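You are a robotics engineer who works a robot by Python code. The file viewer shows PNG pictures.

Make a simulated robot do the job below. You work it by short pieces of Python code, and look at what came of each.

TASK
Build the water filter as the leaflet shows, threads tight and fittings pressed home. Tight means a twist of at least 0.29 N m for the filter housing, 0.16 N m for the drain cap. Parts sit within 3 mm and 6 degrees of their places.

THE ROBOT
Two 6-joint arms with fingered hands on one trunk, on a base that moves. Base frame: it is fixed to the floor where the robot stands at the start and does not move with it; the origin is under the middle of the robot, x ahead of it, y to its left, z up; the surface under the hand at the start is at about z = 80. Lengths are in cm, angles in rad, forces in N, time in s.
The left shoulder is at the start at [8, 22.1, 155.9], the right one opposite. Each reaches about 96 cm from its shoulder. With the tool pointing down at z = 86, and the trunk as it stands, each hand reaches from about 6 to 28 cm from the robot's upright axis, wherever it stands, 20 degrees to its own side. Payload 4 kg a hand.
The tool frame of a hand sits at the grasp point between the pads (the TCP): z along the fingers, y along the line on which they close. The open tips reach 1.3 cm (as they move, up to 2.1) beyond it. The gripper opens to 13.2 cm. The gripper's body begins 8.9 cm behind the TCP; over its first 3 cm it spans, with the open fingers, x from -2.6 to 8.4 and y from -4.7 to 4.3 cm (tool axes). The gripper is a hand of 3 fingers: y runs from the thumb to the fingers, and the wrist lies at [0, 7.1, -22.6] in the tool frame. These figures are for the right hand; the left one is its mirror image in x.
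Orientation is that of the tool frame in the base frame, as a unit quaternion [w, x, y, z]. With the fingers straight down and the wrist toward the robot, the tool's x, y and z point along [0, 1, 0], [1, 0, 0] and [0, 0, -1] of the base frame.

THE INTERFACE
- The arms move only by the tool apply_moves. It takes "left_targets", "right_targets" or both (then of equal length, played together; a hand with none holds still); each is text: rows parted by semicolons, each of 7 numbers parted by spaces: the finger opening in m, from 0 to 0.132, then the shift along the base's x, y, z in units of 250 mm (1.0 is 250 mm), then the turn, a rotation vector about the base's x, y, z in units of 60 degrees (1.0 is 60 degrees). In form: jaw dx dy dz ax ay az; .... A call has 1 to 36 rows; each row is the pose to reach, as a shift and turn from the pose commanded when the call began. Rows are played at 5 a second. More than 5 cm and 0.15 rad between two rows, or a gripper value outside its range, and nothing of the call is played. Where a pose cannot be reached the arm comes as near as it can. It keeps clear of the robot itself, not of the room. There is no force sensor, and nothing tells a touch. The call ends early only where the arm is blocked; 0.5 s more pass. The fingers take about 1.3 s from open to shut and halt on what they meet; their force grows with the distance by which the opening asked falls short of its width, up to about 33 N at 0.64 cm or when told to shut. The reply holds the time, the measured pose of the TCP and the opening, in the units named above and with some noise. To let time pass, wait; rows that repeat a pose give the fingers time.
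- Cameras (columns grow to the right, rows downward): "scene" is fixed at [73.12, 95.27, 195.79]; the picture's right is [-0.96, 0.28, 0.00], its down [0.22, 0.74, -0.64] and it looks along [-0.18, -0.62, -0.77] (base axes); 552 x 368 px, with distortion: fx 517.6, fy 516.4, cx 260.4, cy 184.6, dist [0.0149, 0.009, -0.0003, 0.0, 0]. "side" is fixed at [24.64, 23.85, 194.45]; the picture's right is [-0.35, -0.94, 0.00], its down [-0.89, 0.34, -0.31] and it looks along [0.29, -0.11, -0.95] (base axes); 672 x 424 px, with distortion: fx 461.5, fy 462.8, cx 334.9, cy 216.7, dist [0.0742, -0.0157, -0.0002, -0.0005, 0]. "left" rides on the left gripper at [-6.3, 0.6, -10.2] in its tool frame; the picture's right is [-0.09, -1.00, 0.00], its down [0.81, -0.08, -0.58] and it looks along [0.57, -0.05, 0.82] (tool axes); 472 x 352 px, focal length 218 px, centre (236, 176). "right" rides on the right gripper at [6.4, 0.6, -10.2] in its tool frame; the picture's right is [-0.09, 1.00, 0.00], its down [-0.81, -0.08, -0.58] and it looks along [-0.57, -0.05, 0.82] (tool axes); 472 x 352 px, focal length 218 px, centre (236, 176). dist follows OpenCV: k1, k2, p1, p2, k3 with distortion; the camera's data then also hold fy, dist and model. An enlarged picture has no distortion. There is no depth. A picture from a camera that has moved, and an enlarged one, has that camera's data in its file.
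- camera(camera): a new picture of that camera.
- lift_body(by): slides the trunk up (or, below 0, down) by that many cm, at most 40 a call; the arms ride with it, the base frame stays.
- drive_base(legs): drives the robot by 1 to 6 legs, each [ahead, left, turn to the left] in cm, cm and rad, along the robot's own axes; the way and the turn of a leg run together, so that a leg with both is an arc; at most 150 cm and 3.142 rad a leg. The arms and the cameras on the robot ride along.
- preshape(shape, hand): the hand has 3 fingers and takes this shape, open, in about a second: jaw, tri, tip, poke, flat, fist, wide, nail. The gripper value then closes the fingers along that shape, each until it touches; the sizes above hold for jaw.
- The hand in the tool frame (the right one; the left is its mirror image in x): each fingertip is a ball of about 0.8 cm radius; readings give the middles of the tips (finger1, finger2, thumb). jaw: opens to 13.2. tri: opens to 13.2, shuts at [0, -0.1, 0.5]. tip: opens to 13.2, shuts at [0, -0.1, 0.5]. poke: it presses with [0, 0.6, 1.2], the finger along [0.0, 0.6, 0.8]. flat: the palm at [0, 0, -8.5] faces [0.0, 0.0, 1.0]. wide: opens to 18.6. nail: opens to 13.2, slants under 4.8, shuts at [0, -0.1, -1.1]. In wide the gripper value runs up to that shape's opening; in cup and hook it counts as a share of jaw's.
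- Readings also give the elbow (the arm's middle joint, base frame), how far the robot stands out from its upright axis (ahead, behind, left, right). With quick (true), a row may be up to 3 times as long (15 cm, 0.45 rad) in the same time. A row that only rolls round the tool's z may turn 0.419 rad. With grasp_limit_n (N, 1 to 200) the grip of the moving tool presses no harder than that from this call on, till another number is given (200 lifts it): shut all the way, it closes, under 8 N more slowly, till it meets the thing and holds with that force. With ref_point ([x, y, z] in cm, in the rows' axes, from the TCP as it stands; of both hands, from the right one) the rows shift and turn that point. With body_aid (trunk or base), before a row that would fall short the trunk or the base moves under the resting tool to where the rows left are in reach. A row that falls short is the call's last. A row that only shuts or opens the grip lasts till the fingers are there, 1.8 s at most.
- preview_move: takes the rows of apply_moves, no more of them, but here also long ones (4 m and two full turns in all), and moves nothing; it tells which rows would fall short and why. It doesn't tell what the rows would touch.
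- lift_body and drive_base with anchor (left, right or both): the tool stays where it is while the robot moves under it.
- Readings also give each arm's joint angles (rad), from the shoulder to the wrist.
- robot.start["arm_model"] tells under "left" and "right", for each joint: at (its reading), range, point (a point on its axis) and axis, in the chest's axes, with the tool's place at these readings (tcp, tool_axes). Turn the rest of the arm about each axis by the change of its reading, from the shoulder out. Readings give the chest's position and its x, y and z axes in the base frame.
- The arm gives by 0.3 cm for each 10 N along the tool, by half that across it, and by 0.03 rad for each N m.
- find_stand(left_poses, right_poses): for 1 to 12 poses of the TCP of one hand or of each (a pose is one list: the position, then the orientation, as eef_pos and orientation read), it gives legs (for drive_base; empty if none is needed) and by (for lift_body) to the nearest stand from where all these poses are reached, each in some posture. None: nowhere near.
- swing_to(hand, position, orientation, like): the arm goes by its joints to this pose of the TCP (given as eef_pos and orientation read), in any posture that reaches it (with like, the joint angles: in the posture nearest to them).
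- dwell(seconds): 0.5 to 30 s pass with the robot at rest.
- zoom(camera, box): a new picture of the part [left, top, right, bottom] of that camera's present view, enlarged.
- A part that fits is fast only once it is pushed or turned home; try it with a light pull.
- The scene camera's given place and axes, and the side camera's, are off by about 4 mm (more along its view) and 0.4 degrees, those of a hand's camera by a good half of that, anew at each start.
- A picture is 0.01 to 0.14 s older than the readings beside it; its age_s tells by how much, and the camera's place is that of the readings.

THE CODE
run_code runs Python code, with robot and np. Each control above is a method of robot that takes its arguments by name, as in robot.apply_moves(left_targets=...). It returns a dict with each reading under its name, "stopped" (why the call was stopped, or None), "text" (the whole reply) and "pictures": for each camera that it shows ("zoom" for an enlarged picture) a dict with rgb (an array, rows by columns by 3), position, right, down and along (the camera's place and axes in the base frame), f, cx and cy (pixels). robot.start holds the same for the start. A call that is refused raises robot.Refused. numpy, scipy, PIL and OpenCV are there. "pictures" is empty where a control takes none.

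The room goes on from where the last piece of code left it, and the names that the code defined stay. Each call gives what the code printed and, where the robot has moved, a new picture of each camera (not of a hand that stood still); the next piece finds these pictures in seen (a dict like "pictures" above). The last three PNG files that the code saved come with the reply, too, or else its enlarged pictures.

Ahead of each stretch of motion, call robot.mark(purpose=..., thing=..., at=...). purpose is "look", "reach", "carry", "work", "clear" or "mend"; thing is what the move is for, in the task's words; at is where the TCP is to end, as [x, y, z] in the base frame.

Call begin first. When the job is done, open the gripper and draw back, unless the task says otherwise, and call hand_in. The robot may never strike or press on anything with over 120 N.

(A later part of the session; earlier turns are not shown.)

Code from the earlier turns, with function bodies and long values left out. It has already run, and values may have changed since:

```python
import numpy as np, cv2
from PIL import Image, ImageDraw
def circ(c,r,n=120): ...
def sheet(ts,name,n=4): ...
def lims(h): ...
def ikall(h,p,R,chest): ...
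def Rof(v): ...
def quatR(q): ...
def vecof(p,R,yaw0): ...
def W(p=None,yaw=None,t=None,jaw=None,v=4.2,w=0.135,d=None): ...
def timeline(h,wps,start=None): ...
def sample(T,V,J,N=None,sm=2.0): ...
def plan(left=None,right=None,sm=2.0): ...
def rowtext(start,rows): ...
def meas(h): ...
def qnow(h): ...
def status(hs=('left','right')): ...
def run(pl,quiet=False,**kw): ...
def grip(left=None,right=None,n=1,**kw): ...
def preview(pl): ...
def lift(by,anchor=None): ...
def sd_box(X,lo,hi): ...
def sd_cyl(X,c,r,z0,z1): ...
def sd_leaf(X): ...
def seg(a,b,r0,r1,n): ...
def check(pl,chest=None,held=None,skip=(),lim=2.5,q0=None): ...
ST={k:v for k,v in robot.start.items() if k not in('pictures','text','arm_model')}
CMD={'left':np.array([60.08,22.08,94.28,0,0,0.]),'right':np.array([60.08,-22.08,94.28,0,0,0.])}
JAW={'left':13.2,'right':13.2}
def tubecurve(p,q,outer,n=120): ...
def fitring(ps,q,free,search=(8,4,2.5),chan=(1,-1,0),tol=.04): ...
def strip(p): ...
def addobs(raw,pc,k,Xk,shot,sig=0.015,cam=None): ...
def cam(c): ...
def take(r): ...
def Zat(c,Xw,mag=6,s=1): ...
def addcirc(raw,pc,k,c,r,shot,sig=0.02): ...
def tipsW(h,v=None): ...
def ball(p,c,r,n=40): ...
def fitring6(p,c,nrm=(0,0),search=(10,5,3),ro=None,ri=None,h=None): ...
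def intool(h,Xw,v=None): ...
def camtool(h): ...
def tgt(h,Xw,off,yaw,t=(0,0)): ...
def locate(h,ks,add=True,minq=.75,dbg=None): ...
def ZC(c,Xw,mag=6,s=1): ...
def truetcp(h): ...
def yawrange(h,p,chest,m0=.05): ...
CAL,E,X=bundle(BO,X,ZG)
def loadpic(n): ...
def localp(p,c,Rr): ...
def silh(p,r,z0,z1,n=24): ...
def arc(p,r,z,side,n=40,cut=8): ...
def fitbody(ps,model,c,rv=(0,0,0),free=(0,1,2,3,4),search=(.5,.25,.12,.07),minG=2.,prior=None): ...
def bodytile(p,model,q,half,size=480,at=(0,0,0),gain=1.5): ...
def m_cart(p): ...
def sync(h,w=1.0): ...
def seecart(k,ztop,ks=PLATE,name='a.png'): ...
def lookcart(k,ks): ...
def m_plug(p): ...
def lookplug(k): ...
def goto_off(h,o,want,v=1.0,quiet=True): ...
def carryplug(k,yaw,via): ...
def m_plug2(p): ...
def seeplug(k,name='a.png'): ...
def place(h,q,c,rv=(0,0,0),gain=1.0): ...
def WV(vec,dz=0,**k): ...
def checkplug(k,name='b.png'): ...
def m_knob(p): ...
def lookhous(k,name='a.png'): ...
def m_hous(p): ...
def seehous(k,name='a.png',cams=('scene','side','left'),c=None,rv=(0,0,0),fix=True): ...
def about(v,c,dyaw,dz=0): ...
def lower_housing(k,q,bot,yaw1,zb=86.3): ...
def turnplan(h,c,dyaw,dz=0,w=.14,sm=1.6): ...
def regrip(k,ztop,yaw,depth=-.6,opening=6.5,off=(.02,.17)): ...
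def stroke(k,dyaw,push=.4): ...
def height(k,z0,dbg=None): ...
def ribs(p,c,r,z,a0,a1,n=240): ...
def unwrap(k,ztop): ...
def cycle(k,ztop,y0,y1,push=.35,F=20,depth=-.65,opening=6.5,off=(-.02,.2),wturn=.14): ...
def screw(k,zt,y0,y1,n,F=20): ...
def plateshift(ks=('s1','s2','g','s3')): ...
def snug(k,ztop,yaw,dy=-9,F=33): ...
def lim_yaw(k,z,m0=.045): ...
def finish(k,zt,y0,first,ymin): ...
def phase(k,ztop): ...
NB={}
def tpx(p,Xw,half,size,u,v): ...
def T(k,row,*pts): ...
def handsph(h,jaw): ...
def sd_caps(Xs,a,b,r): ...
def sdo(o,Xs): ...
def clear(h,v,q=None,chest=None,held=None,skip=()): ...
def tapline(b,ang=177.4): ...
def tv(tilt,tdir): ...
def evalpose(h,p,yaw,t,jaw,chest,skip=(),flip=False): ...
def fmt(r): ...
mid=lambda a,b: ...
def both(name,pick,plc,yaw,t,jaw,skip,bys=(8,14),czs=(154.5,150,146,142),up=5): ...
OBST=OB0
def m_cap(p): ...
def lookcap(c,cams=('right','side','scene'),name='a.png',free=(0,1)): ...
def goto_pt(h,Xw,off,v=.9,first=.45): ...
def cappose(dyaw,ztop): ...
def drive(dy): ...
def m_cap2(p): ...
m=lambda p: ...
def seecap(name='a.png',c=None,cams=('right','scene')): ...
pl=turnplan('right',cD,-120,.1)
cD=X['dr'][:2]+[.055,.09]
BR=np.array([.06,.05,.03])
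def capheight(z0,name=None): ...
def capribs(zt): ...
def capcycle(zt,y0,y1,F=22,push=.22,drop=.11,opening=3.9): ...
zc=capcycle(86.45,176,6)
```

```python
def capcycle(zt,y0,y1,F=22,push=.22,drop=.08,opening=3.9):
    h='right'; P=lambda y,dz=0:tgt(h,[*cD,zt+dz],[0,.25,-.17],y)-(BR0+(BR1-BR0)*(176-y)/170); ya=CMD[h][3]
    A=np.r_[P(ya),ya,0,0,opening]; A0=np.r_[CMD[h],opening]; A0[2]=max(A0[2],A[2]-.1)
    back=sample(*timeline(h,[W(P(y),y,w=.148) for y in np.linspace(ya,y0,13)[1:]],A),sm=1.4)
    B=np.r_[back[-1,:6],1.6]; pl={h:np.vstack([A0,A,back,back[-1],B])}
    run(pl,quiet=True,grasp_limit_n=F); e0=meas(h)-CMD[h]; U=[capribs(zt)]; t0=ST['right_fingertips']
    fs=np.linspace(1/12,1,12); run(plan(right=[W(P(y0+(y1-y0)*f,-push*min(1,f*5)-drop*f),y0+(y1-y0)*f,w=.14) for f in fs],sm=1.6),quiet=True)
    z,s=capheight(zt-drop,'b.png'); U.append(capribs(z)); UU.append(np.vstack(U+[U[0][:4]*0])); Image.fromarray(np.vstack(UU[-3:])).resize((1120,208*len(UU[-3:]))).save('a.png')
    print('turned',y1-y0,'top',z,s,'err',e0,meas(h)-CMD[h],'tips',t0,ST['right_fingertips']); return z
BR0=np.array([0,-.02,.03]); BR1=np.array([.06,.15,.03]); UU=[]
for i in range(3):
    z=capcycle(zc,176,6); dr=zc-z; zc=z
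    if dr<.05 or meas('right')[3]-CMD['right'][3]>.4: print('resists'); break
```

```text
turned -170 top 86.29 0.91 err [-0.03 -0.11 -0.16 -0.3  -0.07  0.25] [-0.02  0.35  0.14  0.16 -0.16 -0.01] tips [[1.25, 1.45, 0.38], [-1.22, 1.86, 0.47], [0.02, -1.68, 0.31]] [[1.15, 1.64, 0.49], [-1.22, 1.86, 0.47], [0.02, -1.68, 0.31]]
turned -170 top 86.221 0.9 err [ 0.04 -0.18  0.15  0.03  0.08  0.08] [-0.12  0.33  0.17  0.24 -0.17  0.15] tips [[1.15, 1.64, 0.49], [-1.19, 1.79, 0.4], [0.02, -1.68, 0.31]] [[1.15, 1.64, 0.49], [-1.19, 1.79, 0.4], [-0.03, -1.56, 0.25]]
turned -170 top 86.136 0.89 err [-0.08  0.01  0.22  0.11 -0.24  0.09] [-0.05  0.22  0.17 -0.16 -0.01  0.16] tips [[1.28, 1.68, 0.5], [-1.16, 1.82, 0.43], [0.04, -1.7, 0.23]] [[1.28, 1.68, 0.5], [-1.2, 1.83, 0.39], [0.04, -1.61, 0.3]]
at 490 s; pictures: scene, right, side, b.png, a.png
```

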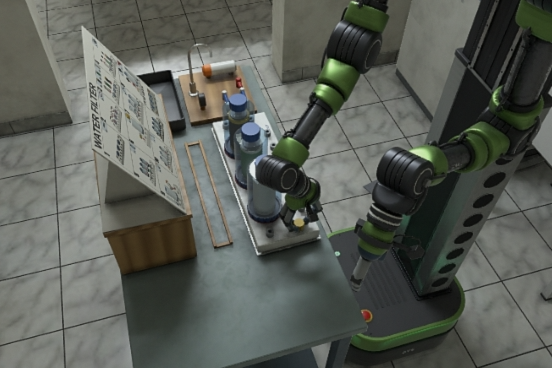

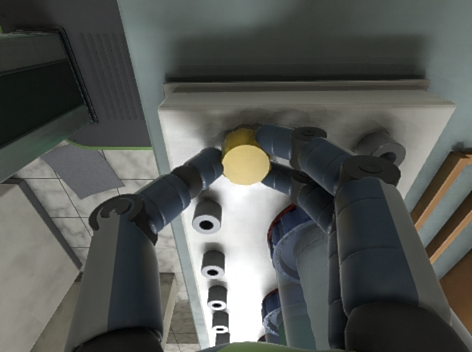

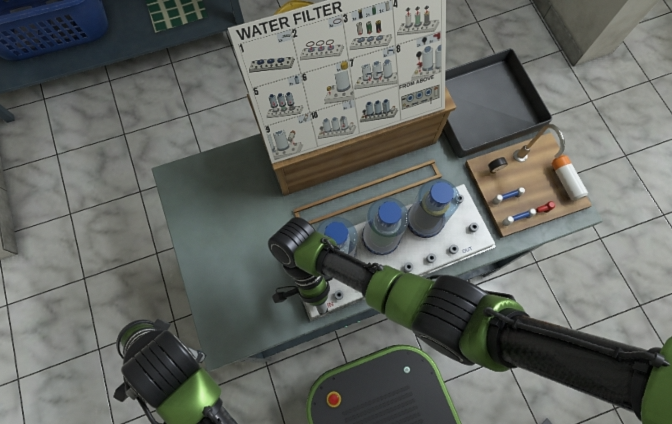

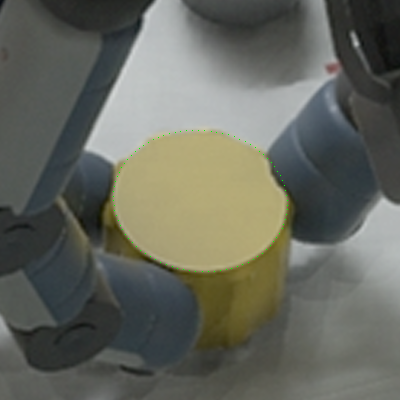

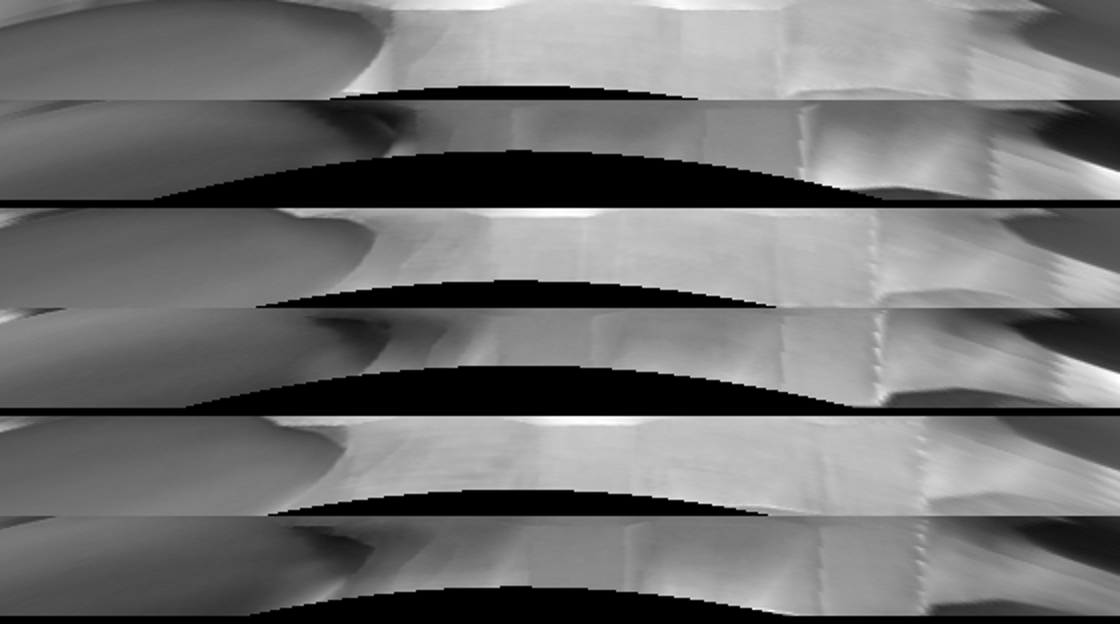

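```python
import inspect
print(CMD, JAW, cD, zc)
status()
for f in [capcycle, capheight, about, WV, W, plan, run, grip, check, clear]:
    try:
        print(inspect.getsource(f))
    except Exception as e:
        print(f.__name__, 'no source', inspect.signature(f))
```

```text
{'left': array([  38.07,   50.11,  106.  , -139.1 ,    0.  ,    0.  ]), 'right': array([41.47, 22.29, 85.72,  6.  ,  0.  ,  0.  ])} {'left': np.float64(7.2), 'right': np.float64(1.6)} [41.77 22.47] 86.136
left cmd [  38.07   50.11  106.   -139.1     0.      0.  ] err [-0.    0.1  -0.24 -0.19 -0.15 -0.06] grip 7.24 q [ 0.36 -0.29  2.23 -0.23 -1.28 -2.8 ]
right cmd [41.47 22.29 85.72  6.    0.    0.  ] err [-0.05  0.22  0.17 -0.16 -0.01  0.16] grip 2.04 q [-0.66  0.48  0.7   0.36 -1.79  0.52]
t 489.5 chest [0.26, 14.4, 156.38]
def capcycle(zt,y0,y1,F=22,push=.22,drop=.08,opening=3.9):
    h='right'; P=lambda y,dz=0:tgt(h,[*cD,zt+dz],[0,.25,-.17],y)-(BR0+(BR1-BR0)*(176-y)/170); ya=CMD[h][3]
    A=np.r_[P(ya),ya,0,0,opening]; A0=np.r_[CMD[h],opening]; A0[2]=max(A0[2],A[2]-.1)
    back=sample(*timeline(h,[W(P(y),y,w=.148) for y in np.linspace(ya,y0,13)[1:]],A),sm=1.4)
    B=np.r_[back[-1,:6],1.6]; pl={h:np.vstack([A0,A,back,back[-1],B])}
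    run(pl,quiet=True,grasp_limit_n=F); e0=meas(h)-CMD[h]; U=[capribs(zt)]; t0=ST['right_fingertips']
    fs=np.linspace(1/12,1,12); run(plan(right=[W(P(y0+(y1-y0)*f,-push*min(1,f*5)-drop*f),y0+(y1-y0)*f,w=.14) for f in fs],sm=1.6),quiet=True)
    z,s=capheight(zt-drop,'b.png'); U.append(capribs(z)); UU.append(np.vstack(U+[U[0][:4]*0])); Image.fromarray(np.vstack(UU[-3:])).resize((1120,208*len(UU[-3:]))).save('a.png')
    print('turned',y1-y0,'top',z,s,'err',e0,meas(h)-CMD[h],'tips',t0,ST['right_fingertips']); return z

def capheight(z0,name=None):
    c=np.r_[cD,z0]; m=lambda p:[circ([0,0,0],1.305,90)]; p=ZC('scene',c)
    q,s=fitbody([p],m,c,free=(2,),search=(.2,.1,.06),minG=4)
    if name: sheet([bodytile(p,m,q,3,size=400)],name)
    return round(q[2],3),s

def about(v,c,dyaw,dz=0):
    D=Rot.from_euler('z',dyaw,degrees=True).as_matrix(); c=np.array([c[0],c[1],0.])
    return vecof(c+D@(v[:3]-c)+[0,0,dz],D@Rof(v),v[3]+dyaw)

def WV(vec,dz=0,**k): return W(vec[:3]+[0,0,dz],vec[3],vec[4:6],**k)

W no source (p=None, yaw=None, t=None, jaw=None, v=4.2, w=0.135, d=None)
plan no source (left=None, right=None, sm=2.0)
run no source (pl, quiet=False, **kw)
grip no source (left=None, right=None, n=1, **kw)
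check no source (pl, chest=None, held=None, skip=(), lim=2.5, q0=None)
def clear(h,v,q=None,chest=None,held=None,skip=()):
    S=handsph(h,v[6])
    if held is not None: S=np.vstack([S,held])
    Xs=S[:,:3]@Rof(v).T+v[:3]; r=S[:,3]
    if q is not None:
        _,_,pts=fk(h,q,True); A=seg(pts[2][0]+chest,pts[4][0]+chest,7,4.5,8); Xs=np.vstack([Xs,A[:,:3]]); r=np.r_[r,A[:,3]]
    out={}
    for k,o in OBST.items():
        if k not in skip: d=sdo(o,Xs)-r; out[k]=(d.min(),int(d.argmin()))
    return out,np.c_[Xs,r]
at 490 s; pictures: none, as the robot has not moved
```

```python
robot.mark(purpose='work',thing='drain cap',at=[41.5,22.3,85.7])
zc=capcycle(zc,140,35,F=22,drop=.05)
```

```text
turned -105 top 86.07 0.42 err [-0.08 -0.03  0.05 -0.05 -0.1   0.21] [-0.    0.15  0.1   0.08  0.1  -0.05] tips [[1.13, 1.58, 0.52], [-1.22, 1.91, 0.53], [0.05, -1.77, 0.27]] [[1.18, 1.54, 0.47], [-1.18, 1.83, 0.41], [0.0, -1.57, 0.17]]
at 499 s; pictures: scene, right, side, b.png, a.png
```

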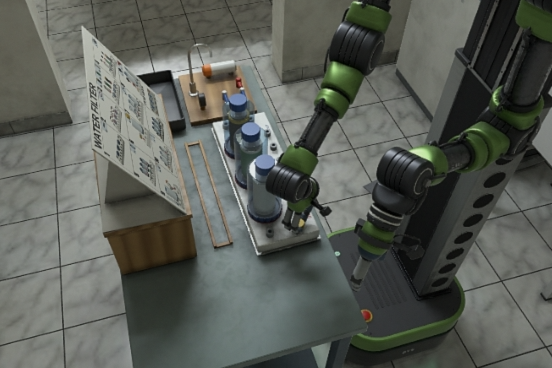

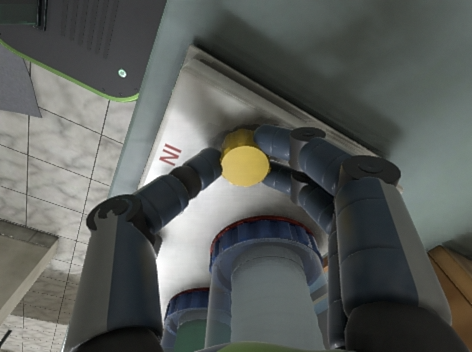

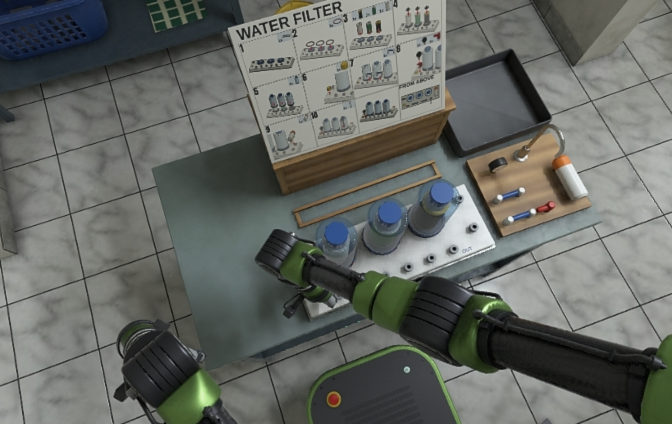

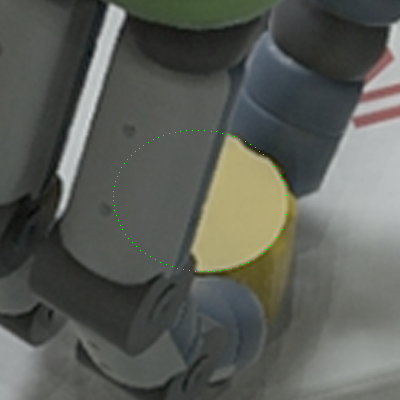

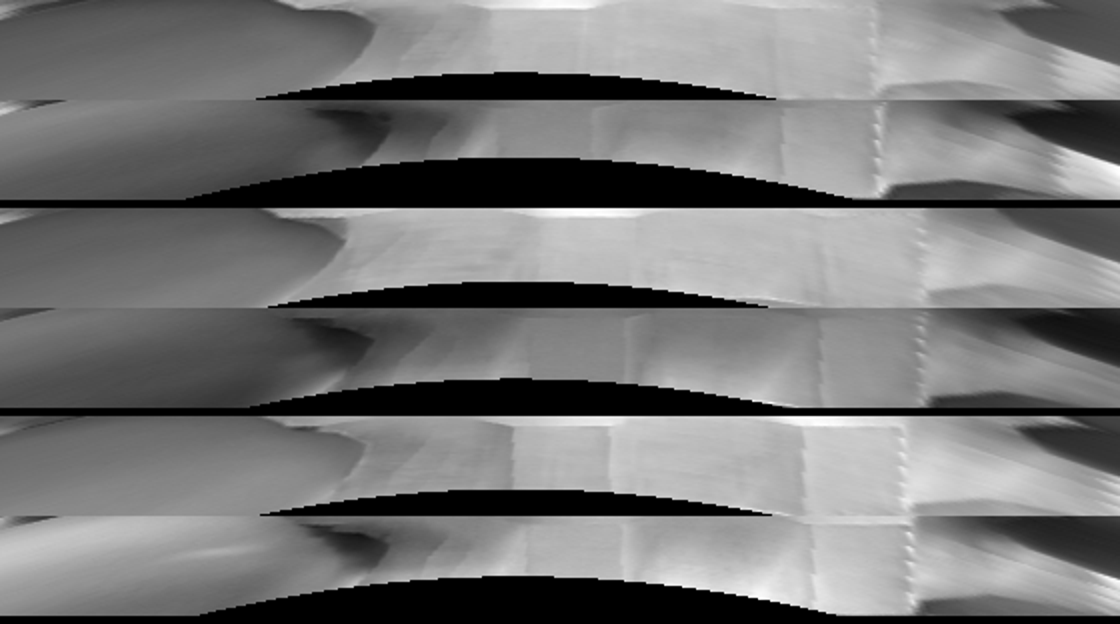

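```python
u0=capribs(zc)
run(plan(right=[WV(about(CMD['right'],cD,-12.5),w=.08),WV(about(CMD['right'],cD,-25,-.01),w=.08)],sm=1),quiet=True)
print(meas('right')-CMD['right'],ST['right_fingertips'])
u1=capribs(zc); Image.fromarray(np.vstack([u0,u1])).resize((1120,400)).save('a.png')
print(capheight(zc,'b.png'))
```

```text
[0.18 0.14 0.1  0.14 0.32 0.03] [[1.18, 1.54, 0.47], [-1.17, 1.85, 0.38], [0.03, -1.6, 0.2]]
(np.float64(86.059), 0.9)
at 500 s; pictures: scene, right, side, a.png, b.png
```

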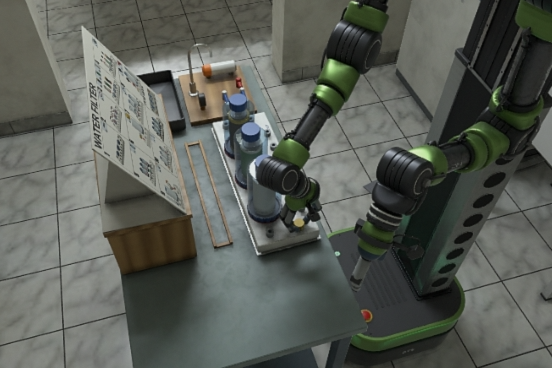

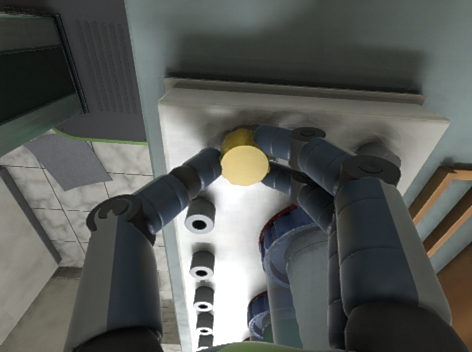

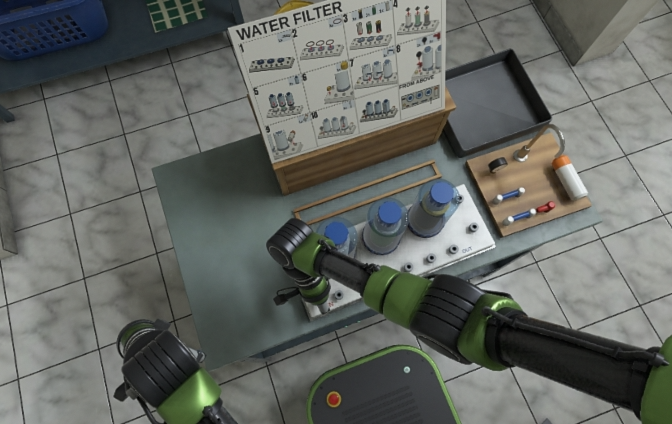

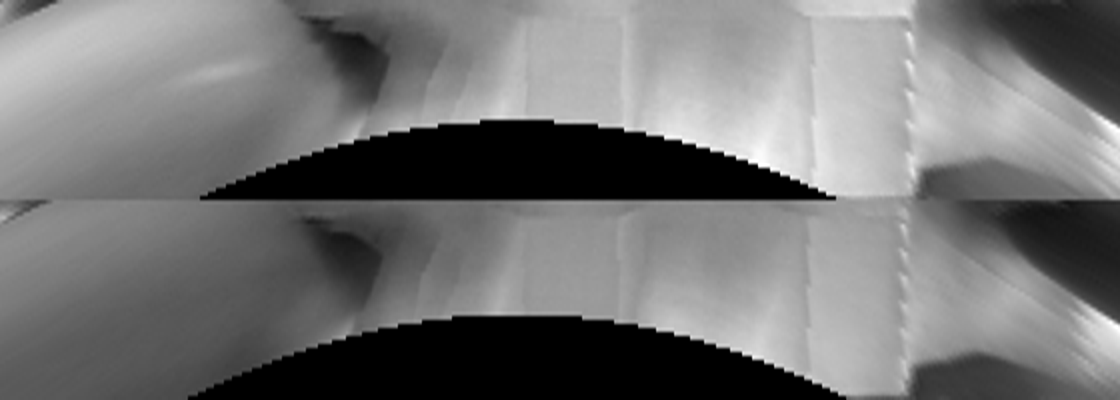

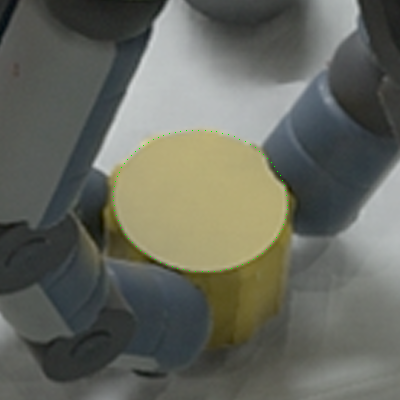

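```python
def ribshift(a,b):
    f=lambda u:np.gradient(u[4:26,:,0].astype(float).mean(0))
    A,B=f(a),f(b); sl=slice(230,430)
    ks=np.arange(-40,41); sc=[np.dot(A[sl],np.roll(B,-k)[sl])/(np.linalg.norm(A[sl])*np.linalg.norm(np.roll(B,-k)[sl])+1e-9) for k in ks]
    i=int(np.argmax(sc)); return ks[i]*.25,round(sc[i],2)
print(ribshift(u0,u1))
def capcycle2(zt,ys,F=22,push=.22,opening=3.9):
    h='right'; P=lambda y,dz=0:tgt(h,[*cD,zt+dz],[0,.25,-.17],y)-(BR0+(BR1-BR0)*(176-y)/170); ya=CMD[h][3]; y0=ys[0]
    A=np.r_[P(ya),ya,0,0,opening]; A0=np.r_[CMD[h],opening]; A0[2]=max(A0[2],A[2]-.1)
    back=sample(*timeline(h,[W(P(y),y,w=.148) for y in np.linspace(ya,y0,13)[1:]],A),sm=1.4)
    B=np.r_[back[-1,:6],1.6]; pl={h:np.vstack([A0,A,back,back[-1],B])}
    run(pl,quiet=True,grasp_limit_n=F); print('grip',meas(h)-CMD[h]); U=[capribs(zt)]
    for a,b in zip(ys[:-1],ys[1:]):
        run(plan(right=[W(P(y,-push*min(1,(y0-y)/25)-.175*(y0-y)/360),y,w=.14) for y in np.linspace(a,b,5)[1:]],sm=1.2),quiet=True)
        e=meas(h)-CMD[h]; U.append(capribs(zt-.175*(y0-b)/360)); s=ribshift(U[-2],U[-1]); print(b,e,s,ST['right_fingertips'])
        if e[3]>.55 or (abs(s[0])>4 and s[1]>.5): break
    Image.fromarray(np.vstack(U)).resize((1120,100*len(U))).save('a.png')
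    z,s=capheight(zt-.175*(y0-b)/360,'b.png'); print('top',z,s); return z
zc=capcycle2(86.059,[176,126,76,32,12])
```

```text
(np.float64(-0.5), np.float64(0.91))
grip [ 0.02 -0.05  0.07 -0.3   0.    0.  ]
126 [-0.07  0.03  0.16 -0.25 -0.07  0.22] (np.float64(1.25), np.float64(0.63)) [[1.18, 1.44, 0.44], [-1.3, 1.77, 0.4], [0.01, -1.72, 0.28]]
76 [-0.16  0.13  0.18  0.11  0.13  0.1 ] (np.float64(2.5), np.float64(0.42)) [[1.18, 1.44, 0.44], [-1.28, 1.88, 0.38], [0.01, -1.72, 0.28]]
32 [-0.27  0.58  0.1   0.93  0.42  0.29] (np.float64(-10.0), np.float64(0.44)) [[1.19, 1.21, 0.38], [-1.26, 2.08, 0.53], [0.06, -1.68, 0.19]]
top 86.012 0.4
at 513 s; pictures: scene, right, side, a.png, b.png
```

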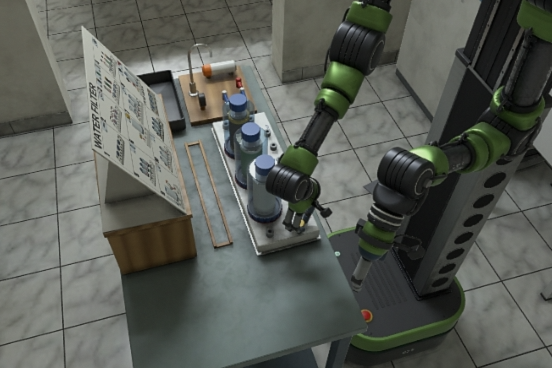

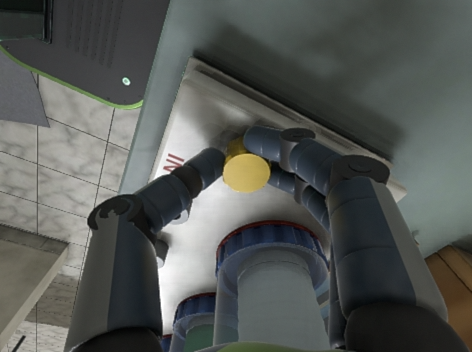

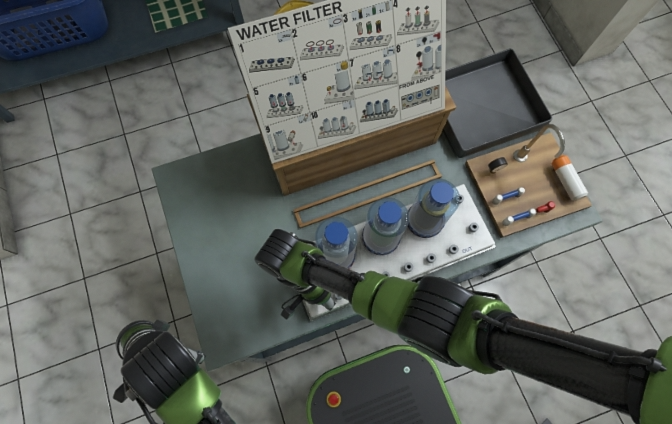

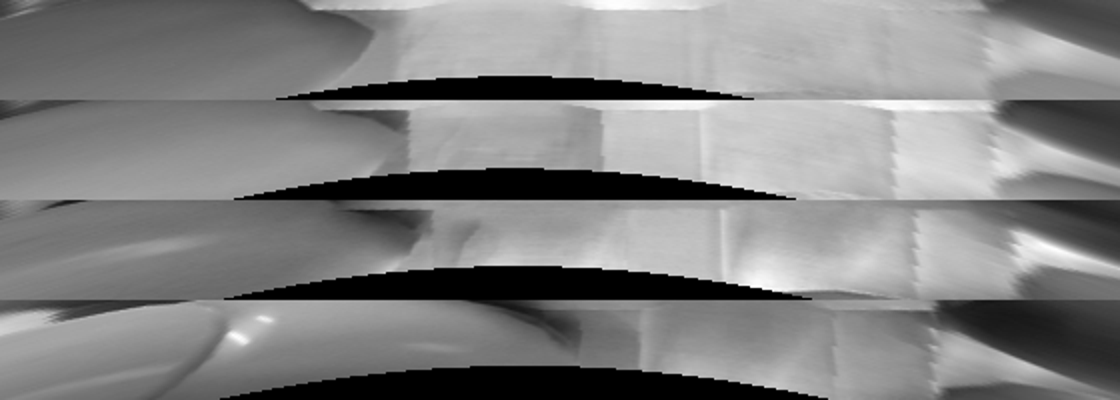

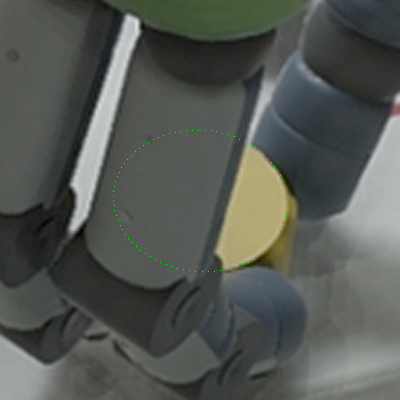

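```python
for i in range(4):
    r=robot.camera(camera='side')
    from scipy.spatial.transform import Rotation as Rr
    q=r.get('right_orientation'); 
    if i==0: print([k for k in r.keys()])
    if q is not None:
        R=Rr.from_quat([q[1],q[2],q[3],q[0]]).as_matrix(); print(np.degrees(Rr.from_matrix(R@Rof(CMD['right']).T).as_rotvec()))
z=robot.zoom(camera='side',box=[340,40,455,125]); Image.fromarray(z['pictures']['zoom']['rgb']).save('a.png')
z=robot.zoom(camera='side',box=[255,85,370,170]); Image.fromarray(z['pictures']['zoom']['rgb']).save('b.png')
z=robot.zoom(camera='side',box=[465,115,605,240]); Image.fromarray(z['pictures']['zoom']['rgb']).save('c.png')
```

```text
['stopped', 'text', 'taken', 'pictures']
at 513 s; pictures: a.png, b.png, c.png
```

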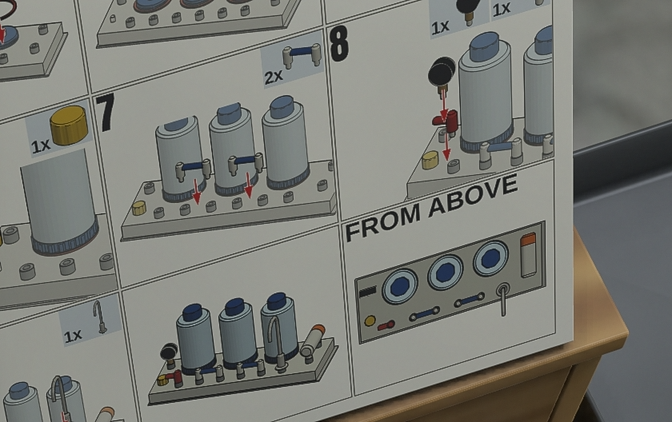

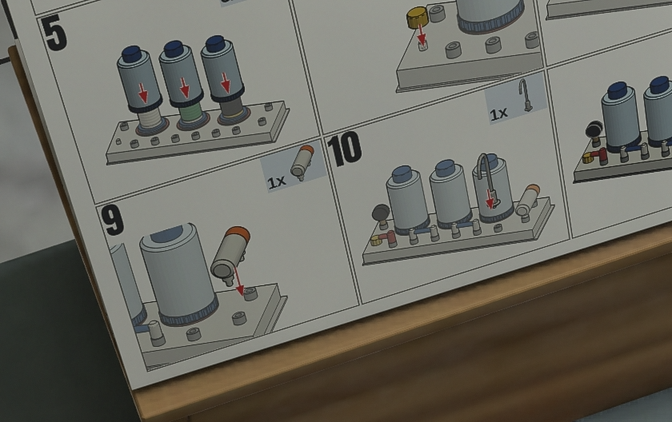

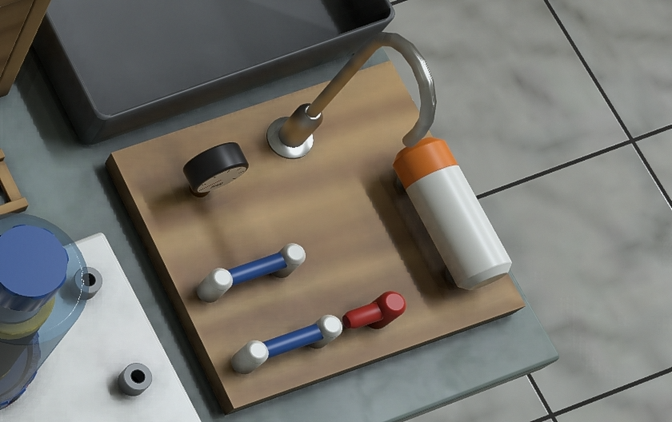

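```python
def cylsil(p,a,b,r,n=12,sides=(1,-1)):
    a=np.array(a,float); b=np.array(b,float); u=(b-a)/np.linalg.norm(b-a); d=p['position']-a; d=d-u*(d@u); L=np.linalg.norm(d); e=d/L; f=np.cross(u,e)
    ca=r/L; sa=np.sqrt(1-ca*ca); t=np.linspace(0,1,n)[:,None]
    return [a+(b-a)*t+r*(ca*e+s*sa*f) for s in sides]
def m_jmp(p):
    o=[]
    for s in(-3,3): o+=[circ([0,s,.85],.62,36)]+cylsil(p,[0,s,.4],[0,s,-1.2],.9,10)
    return o+cylsil(p,[0,-1.9,0],[0,1.9,0],.55,20)
JB={}
ts=[]
for k,c in(('j1',[47.85,-32.13,84.15]),('j2',[41.85,-32.01,84.15])):
    ps=NB[k]; q,s=fitbody(ps,m_jmp,np.array(c),rv=(0,0,-.018),free=(0,1,2,5),search=(.25,.15,.08)); print(k,q[:3],np.degrees(q[3:]),s); JB[k]=q
    ts+=[bodytile(p,m_jmp,q,5,size=460) for p in ps]
sheet(ts,'a.png',3)
```

```text
j1 [ 47.86 -32.11  84.19] [ 0.    0.   -1.21] 0.56
j2 [ 41.86 -32.    84.19] [ 0.    0.   -1.23] 0.55
at 513 s; pictures: a.png
```

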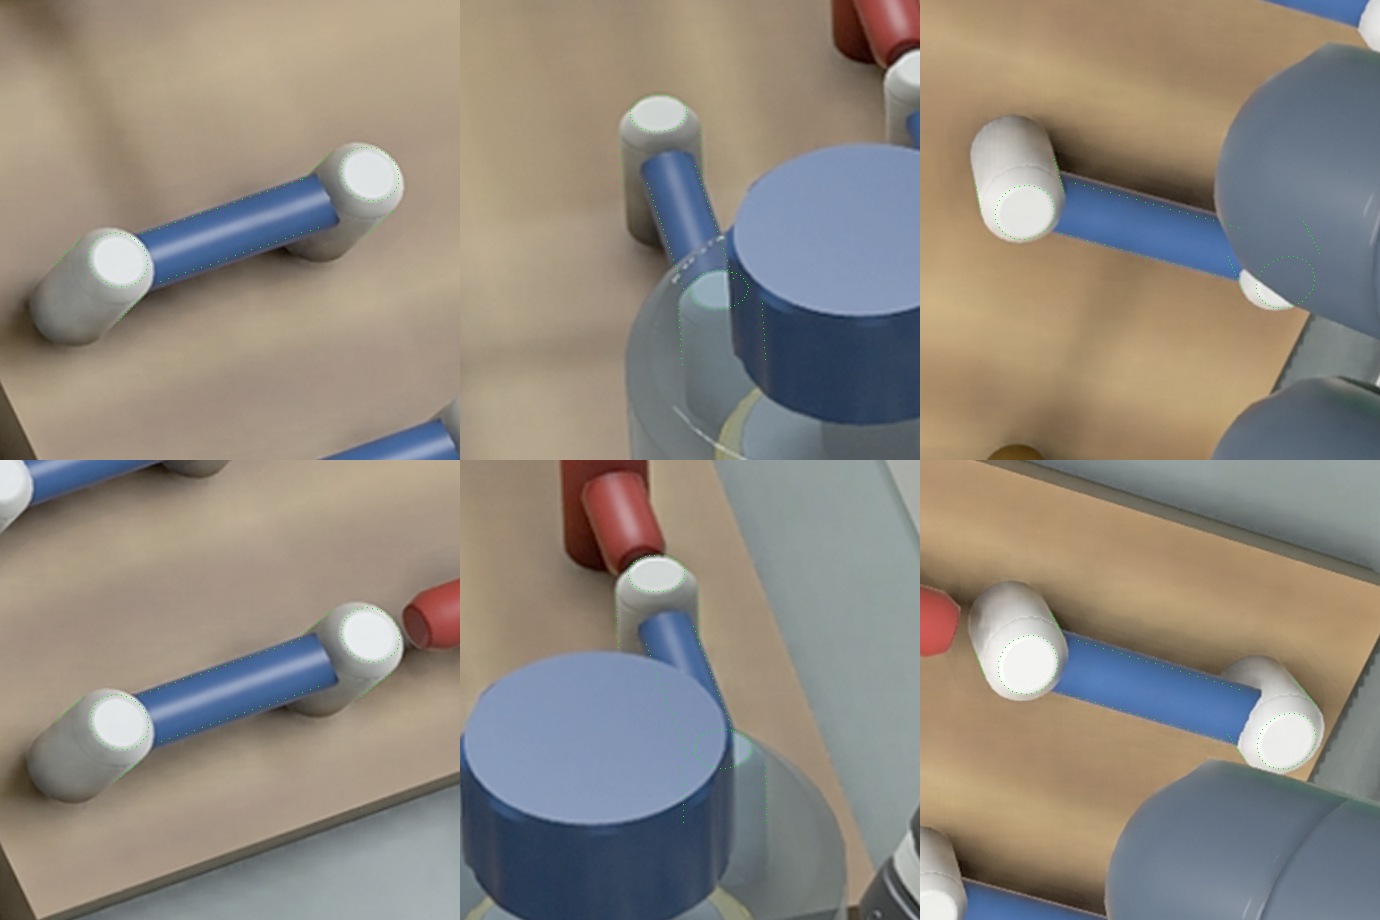

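```python
def m_jmp(p):
    o=[]
    for s in(-3,3): o+=[circ([0,s,.83],.62,36)]+cylsil(p,[0,s,.2],[0,s,-1.4],.9,10)
    return o+cylsil(p,[0,-1.9,0],[0,1.9,0],.6,20)
for k in('j1','j2'):
    q,s=fitbody(NB[k],m_jmp,JB[k][:3],rv=JB[k][3:],free=(0,1,2,5),search=(.15,.08)); print(k,q[:3],np.degrees(q[3:]),s); JB[k]=q
OBST['dr']=('cyl',np.r_[cD,86],1.5,84,86.05)
h='right'; TJ=tv(26,180); offJ=np.array([0,.12,.42]); YJ=-1.2
pg=tgt(h,JB['j2'][:3],offJ,YJ,TJ); zt=Rof([0,0,0,YJ,*TJ])[:,2]; ph=pg-zt*3.6
c0=CMD[h].copy()
wps=[W(c0[:3]+[0,0,.25],jaw=3.9,v=1),W(c0[:3]+[-.3,0,3.5],28,v=3),W([37.5,18,93],15,tv(10,180),jaw=3.2),W([35.5,0,94],3,tv(22,180),jaw=2.4),W([37,-22,92.5],YJ,TJ),W(ph+[-.5,1.5,1.5],v=3.5),W(ph,v=2)]
pl=plan(right=wps); print(len(pl[h])); print(np.round(pl[h],2)); check(pl); preview(pl)
```

```text
j1 [ 47.84 -32.12  84.18] [ 0.    0.   -1.04] 0.61
j2 [ 41.86 -32.01  84.18] [ 0.    0.   -1.16] 0.67
19
[[ 41.49  22.21  85.88  31.74   0.     0.     3.9 ]
 [ 41.25  22.12  87.84  29.32  -0.    -0.23   3.9 ]
 [ 40.15  21.    90.15  24.32  -0.    -2.88   3.2 ]
 [ 38.47  19.01  91.97  18.36  -0.    -7.43   3.2 ]
 [ 37.33  16.01  93.05  13.85  -0.   -11.2    2.4 ]
 [ 36.83  11.95  93.34  10.96  -0.   -14.04   2.4 ]
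 [ 36.37   7.8   93.57   8.2   -0.   -16.8    2.4 ]
 [ 35.91   3.66  93.8    5.44  -0.   -19.56   2.4 ]
 [ 35.64  -0.48  93.9    3.18  -0.   -21.81   2.4 ]
 [ 35.82  -4.63  93.68   2.12  -0.   -22.84   2.4 ]
 [ 36.1   -8.79  93.4    1.32  -0.   -23.6    2.4 ]
 [ 36.38 -12.94  93.12   0.53  -0.   -24.35   2.4 ]
 [ 36.67 -17.09  92.83  -0.26  -0.   -25.11   2.4 ]
 [ 37.02 -21.13  92.45  -0.97  -0.   -25.78   2.4 ]
 [ 37.75 -24.56  91.51  -1.2   -0.   -26.     2.4 ]
 [ 38.66 -27.69  90.32  -1.2   -0.   -26.     2.4 ]
 [ 39.47 -30.39  89.07  -1.2   -0.   -26.     2.4 ]
 [ 39.9  -31.75  88.    -1.2   -0.   -26.     2.4 ]
 [ 39.99 -32.    87.74  -1.2   -0.   -26.     2.4 ]]
right rows 19 ikerr 0.00 margin -0.07 (row 4 joint 4) maxdq 0.29 qend [ 0.71  0.01  1.43 -0.15 -1.64 -0.69] {'plate': (0.5, 0, 0), 's1': (1.6, 0, 21), 'j2': (2.0, 18, 20), 'H1': (2.2, 0, 34), 'dr': (0.3, 0, 0)}
arm-arm 16.7
right hand would fall short: row 3, 4, 5, 6, 7, 8, 9, 10, 11, 12, 13 (row 3: joint 5 at its end (1 is at the shoulder); short by 1.2 cm and 0.035 rad; another posture of the arm reaches the last pose; with body_aid the robot looks for a place from which the rows are in reach)
right fingertips at the last pose, as now bent (base frame): [[41.2, -30.9, 87.9], [42.1, -33.3, 88.2], [38.6, -32.0, 86.9]]
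at 513 s; pictures: scene, side
```

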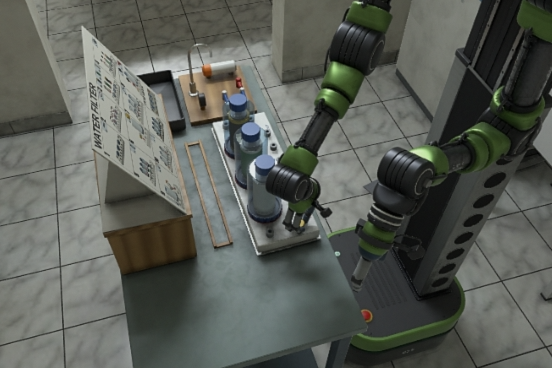

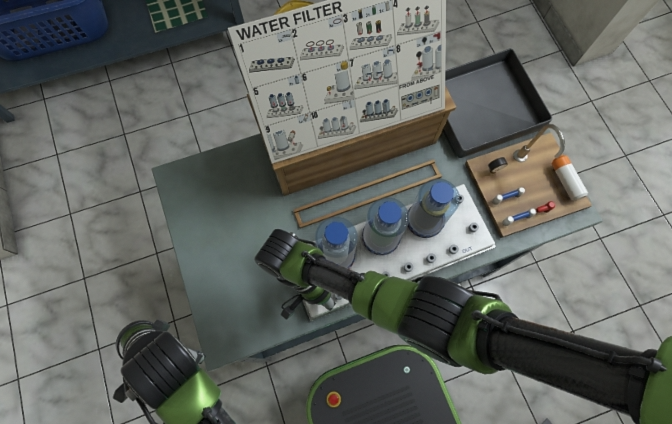

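```python
ch=np.array(ST['chest position'])
for x,z in((39.4,87.7),(39.4,90.5),(38,91.5)):
    for tl in(20,26,32,38):
        print(x,z,tl,[ (lambda r:'--' if r is None else '%.2f'%r[0])(evalpose('right',np.array([x,y,z]),1.2,tv(tl,180),1.2,ch)) for y in(20,14,8,2,-4,-12,-22,-32)])
```

```text
39.4 87.7 20 ['0.30', '0.26', '0.23', '0.21', '0.20', '0.20', '0.23', '0.29']
39.4 87.7 26 ['0.38', '0.35', '0.33', '0.32', '0.32', '0.32', '0.34', '0.38']
39.4 87.7 32 ['0.47', '0.45', '0.45', '0.45', '0.45', '0.45', '0.46', '0.48']
39.4 87.7 38 ['0.56', '0.56', '0.56', '0.58', '0.59', '0.59', '0.58', '0.58']
39.4 90.5 20 ['0.22', '0.18', '0.15', '0.13', '0.12', '0.12', '0.15', '0.21']
39.4 90.5 26 ['0.30', '0.27', '0.25', '0.24', '0.24', '0.24', '0.26', '0.30']
39.4 90.5 32 ['0.39', '0.37', '0.36', '0.36', '0.37', '0.37', '0.38', '0.39']
39.4 90.5 38 ['0.48', '0.47', '0.48', '0.50', '0.51', '0.51', '0.50', '0.49']
38 91.5 20 ['0.19', '0.15', '0.12', '0.10', '0.09', '0.10', '0.13', '0.18']
38 91.5 26 ['0.27', '0.24', '0.23', '0.22', '0.22', '0.22', '0.24', '0.27']
38 91.5 32 ['0.36', '0.34', '0.34', '0.34', '0.35', '0.35', '0.35', '0.37']
38 91.5 38 ['0.45', '0.45', '0.46', '0.48', '0.49', '0.50', '0.48', '0.46']
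at 513 s; pictures: none, as the robot has not moved
```

```python
TJ=tv(24,180); YJ=-1.1
pg=tgt(h,JB['j2'][:3],offJ,YJ,TJ); zt=Rof([0,0,0,YJ,*TJ])[:,2]; ph=pg-zt*3.8
wps=[W(c0[:3]+[0,0,.25],jaw=3.9,v=1),W(c0[:3]+[-.3,0,2.8],30,tv(3,180),v=2.2),W([39,19.5,90.5],22,tv(17,180),jaw=3.2),W([36.5,12,91.5],12,tv(24,180),jaw=2.4),W([36,0,91.5],3),W([37,-21,91.5],YJ,TJ),W(ph+[-.5,1.5,1.3],v=3.5),W(ph,v=2)]
pl=plan(right=wps); print(len(pl[h])); check(pl); preview(pl)
```

```text
20
right rows 20 ikerr 0.00 margin 0.05 (row 2 joint 4) maxdq 0.24 qend [ 0.69  0.03  1.43 -0.17 -1.68 -0.68] {'plate': (0.4, 0, 20), 's1': (1.6, 0, 21), 'j2': (2.1, 19, 20), 'H1': (2.2, 0, 34), 'dr': (0.3, 0, 0)}
arm-arm 16.3
every row is in reach
right fingertips at the last pose, as now bent (base frame): [[41.2, -30.9, 88.1], [42.1, -33.3, 88.4], [38.6, -32.0, 87.2]]
at 513 s; pictures: scene, side
```

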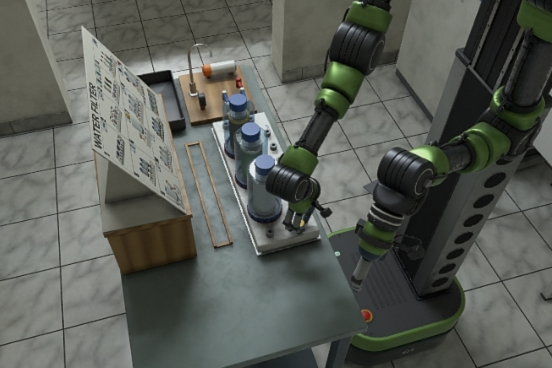

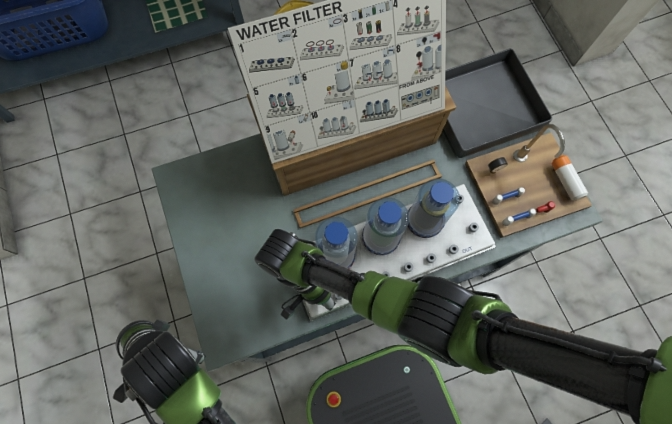

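```python
robot.mark(purpose='clear',thing='drain cap',at=list(np.round(c0[:3]+[-.3,0,2.8],1)))
first=np.r_[c0,3.9]
pl[h]=np.vstack([first,pl[h]])
run({h:pl[h][:1]},quiet=True)
robot.mark(purpose='reach',thing='jumper link',at=list(np.round(pg,1)))
run({h:pl[h][1:]})
```

```text
right cmd [ 40.03 -32.    87.98  -1.1   -0.   -24.  ] err [ 0.04 -0.2  -0.02  0.19  0.14  0.15] grip 2.42 q [ 0.69  0.02  1.45 -0.17 -1.69 -0.68]
t 520.4 chest [0.16, 13.9, 156.47]
at 520 s; pictures: scene, right, side
```

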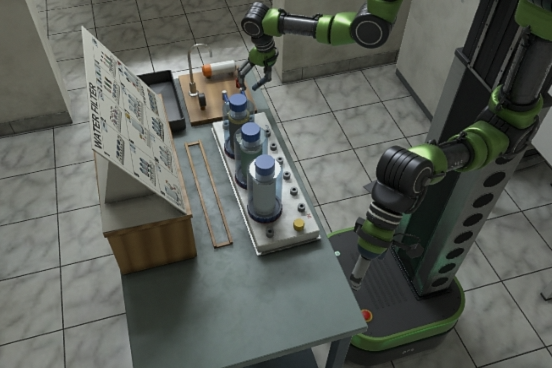

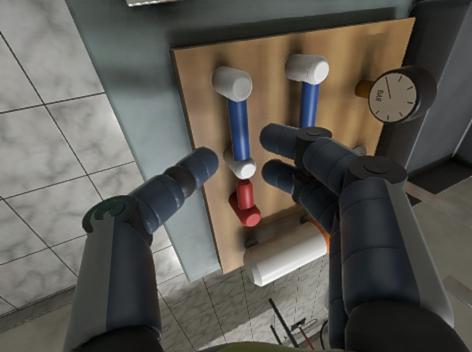

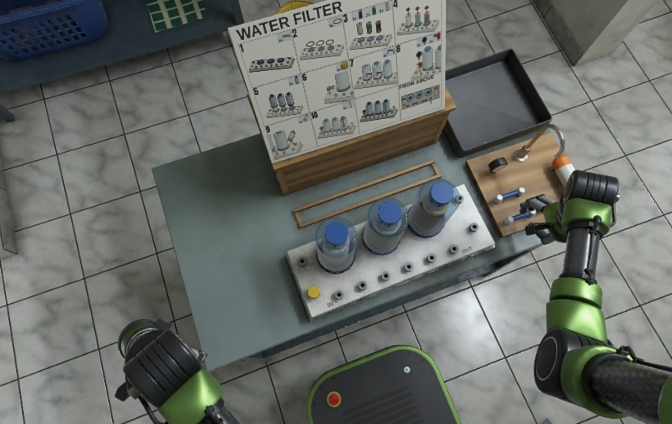

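```python
plateshift(('s1','s2','s3','s4','s5','s6','g','rf','rb'))
m=lambda p:[circ([0,0,0],1.305,90)]; c=np.r_[cD,86.0]; ps=[ZC('scene',c),ZC('side',c)]; q,s=fitbody(ps,m,c,search=(.2,.1,.06)); print('cap',q[:3],np.degrees(q[3:]),s)
ts=[bodytile(p,m,q,3,size=460,at=(0,0,-.8)) for p in ps]
c=JB['j2'][:3]; p=ZC('right',c,2.5); q,s=fitbody([p],m_jmp,c,rv=JB['j2'][3:],free=(0,1,2,5),search=(.3,.15,.08)); print('j2',q[:3]-c,np.degrees(q[3:]),s,'tcp-cmd',truetcp(h)-CMD[h][:3]); print(intool(h,q[:3],np.r_[truetcp(h),CMD[h][3:]]),intool(h,c,CMD[h]))
ts.append(bodytile(p,m_jmp,q,5,size=460)); sheet(ts,'a.png',3); qj=q
```

```text
s1 side [0. 0.]; s1 scene [-0.  0.]; s2 side [0. 0.]; s2 scene [-0.01 -0.01]; s3 side [ 0. -0.]; s3 scene [-0.   -0.01]; s4 side [ 0.   -0.01]; s4 scene [ 0.02 -0.  ]; s5 side [-0.   -0.01]; s5 scene [-0.  0.]; s6 side [ 0. -0.]; s6 scene [-0.01 -0.  ]; g side [0.02 0.01]; g scene [ 0.02 -0.  ]; rf side [ 0.   -0.01]; rf scene [-0.02  0.01]; rb side [ 0.01 -0.  ]; rb scene [-0. -0.]; 
cap [41.8  22.47 86.01] [-0.29 -1.24  0.  ] 0.68
j2 [-0.    0.    0.11] [ 0.    0.   -1.21] 0.79 tcp-cmd [ 0.04 -0.3   0.1 ]
[0.31 0.08 4.2 ] [0.   0.12 4.22]
at 520 s; pictures: a.png
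```

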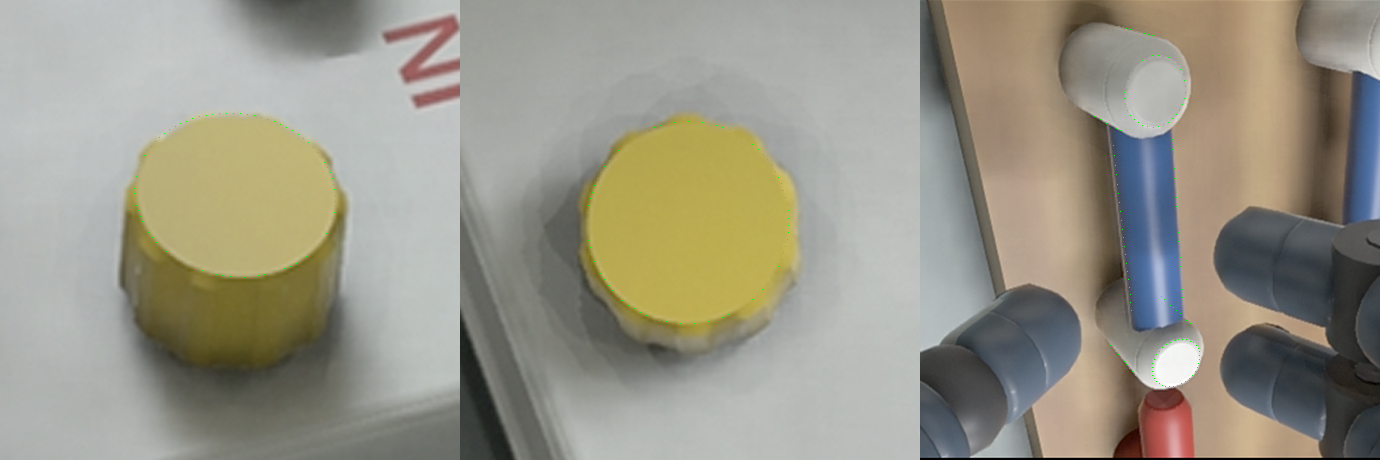

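```python
def goto_along(h,Xw,off,v=1.1):
    R=Rof(CMD[h]); d=np.array(Xw)-(truetcp(h)+R@np.array(off)); a=R[:,2]*(d@R[:,2])
    return run(plan(**{h:[W(d=d-a*.6,v=v),W(d=a*.6,v=v*.8)]}),quiet=True)
goto_along(h,qj[:3],offJ)
def seej(c,rv,free=(0,1,2,5),cams=('right',),name='a.png',search=(.25,.15,.08)):
    ps=[ZC(cc,c,2.2 if cc=='right' else 6) for cc in cams]; q,s=fitbody(ps,m_jmp,np.array(c),rv=rv,free=free,search=search)
    o=intool('right',q[:3],np.r_[truetcp('right'),CMD['right'][3:]])
    print('jumper',q[:3],np.degrees(q[3:]),s,'in tool',o,'tcp-cmd',truetcp('right')-CMD['right'][:3]); sheet([bodytile(p,m_jmp,q,5.5,size=620,at=(0,0,-1)) for p in ps],name,3); return q,o
q,o=seej(JB['j2'][:3],JB['j2'][3:]); status()
```

```text
jumper [ 41.78 -32.03  84.24] [ 0.   0.  -1.2] 0.7 in tool [-0.15  0.24  0.38] tcp-cmd [-0.12 -0.18 -0.03]
left cmd [  38.07   50.11  106.   -139.1     0.      0.  ] err [ 0.05 -0.09 -0.36 -0.19  0.    0.  ] grip 7.24 q [ 0.36 -0.29  2.23 -0.23 -1.28 -2.8 ]
right cmd [ 41.53 -31.7   84.52  -1.1   -0.   -24.  ] err [-0.11 -0.04 -0.14  0.11  0.12  0.17] grip 2.42 q [ 0.66  0.07  1.28 -0.16 -1.58 -0.63]
t 522.0 chest [0.18, 13.9, 156.47]
at 522 s; pictures: scene, right, side, a.png
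```

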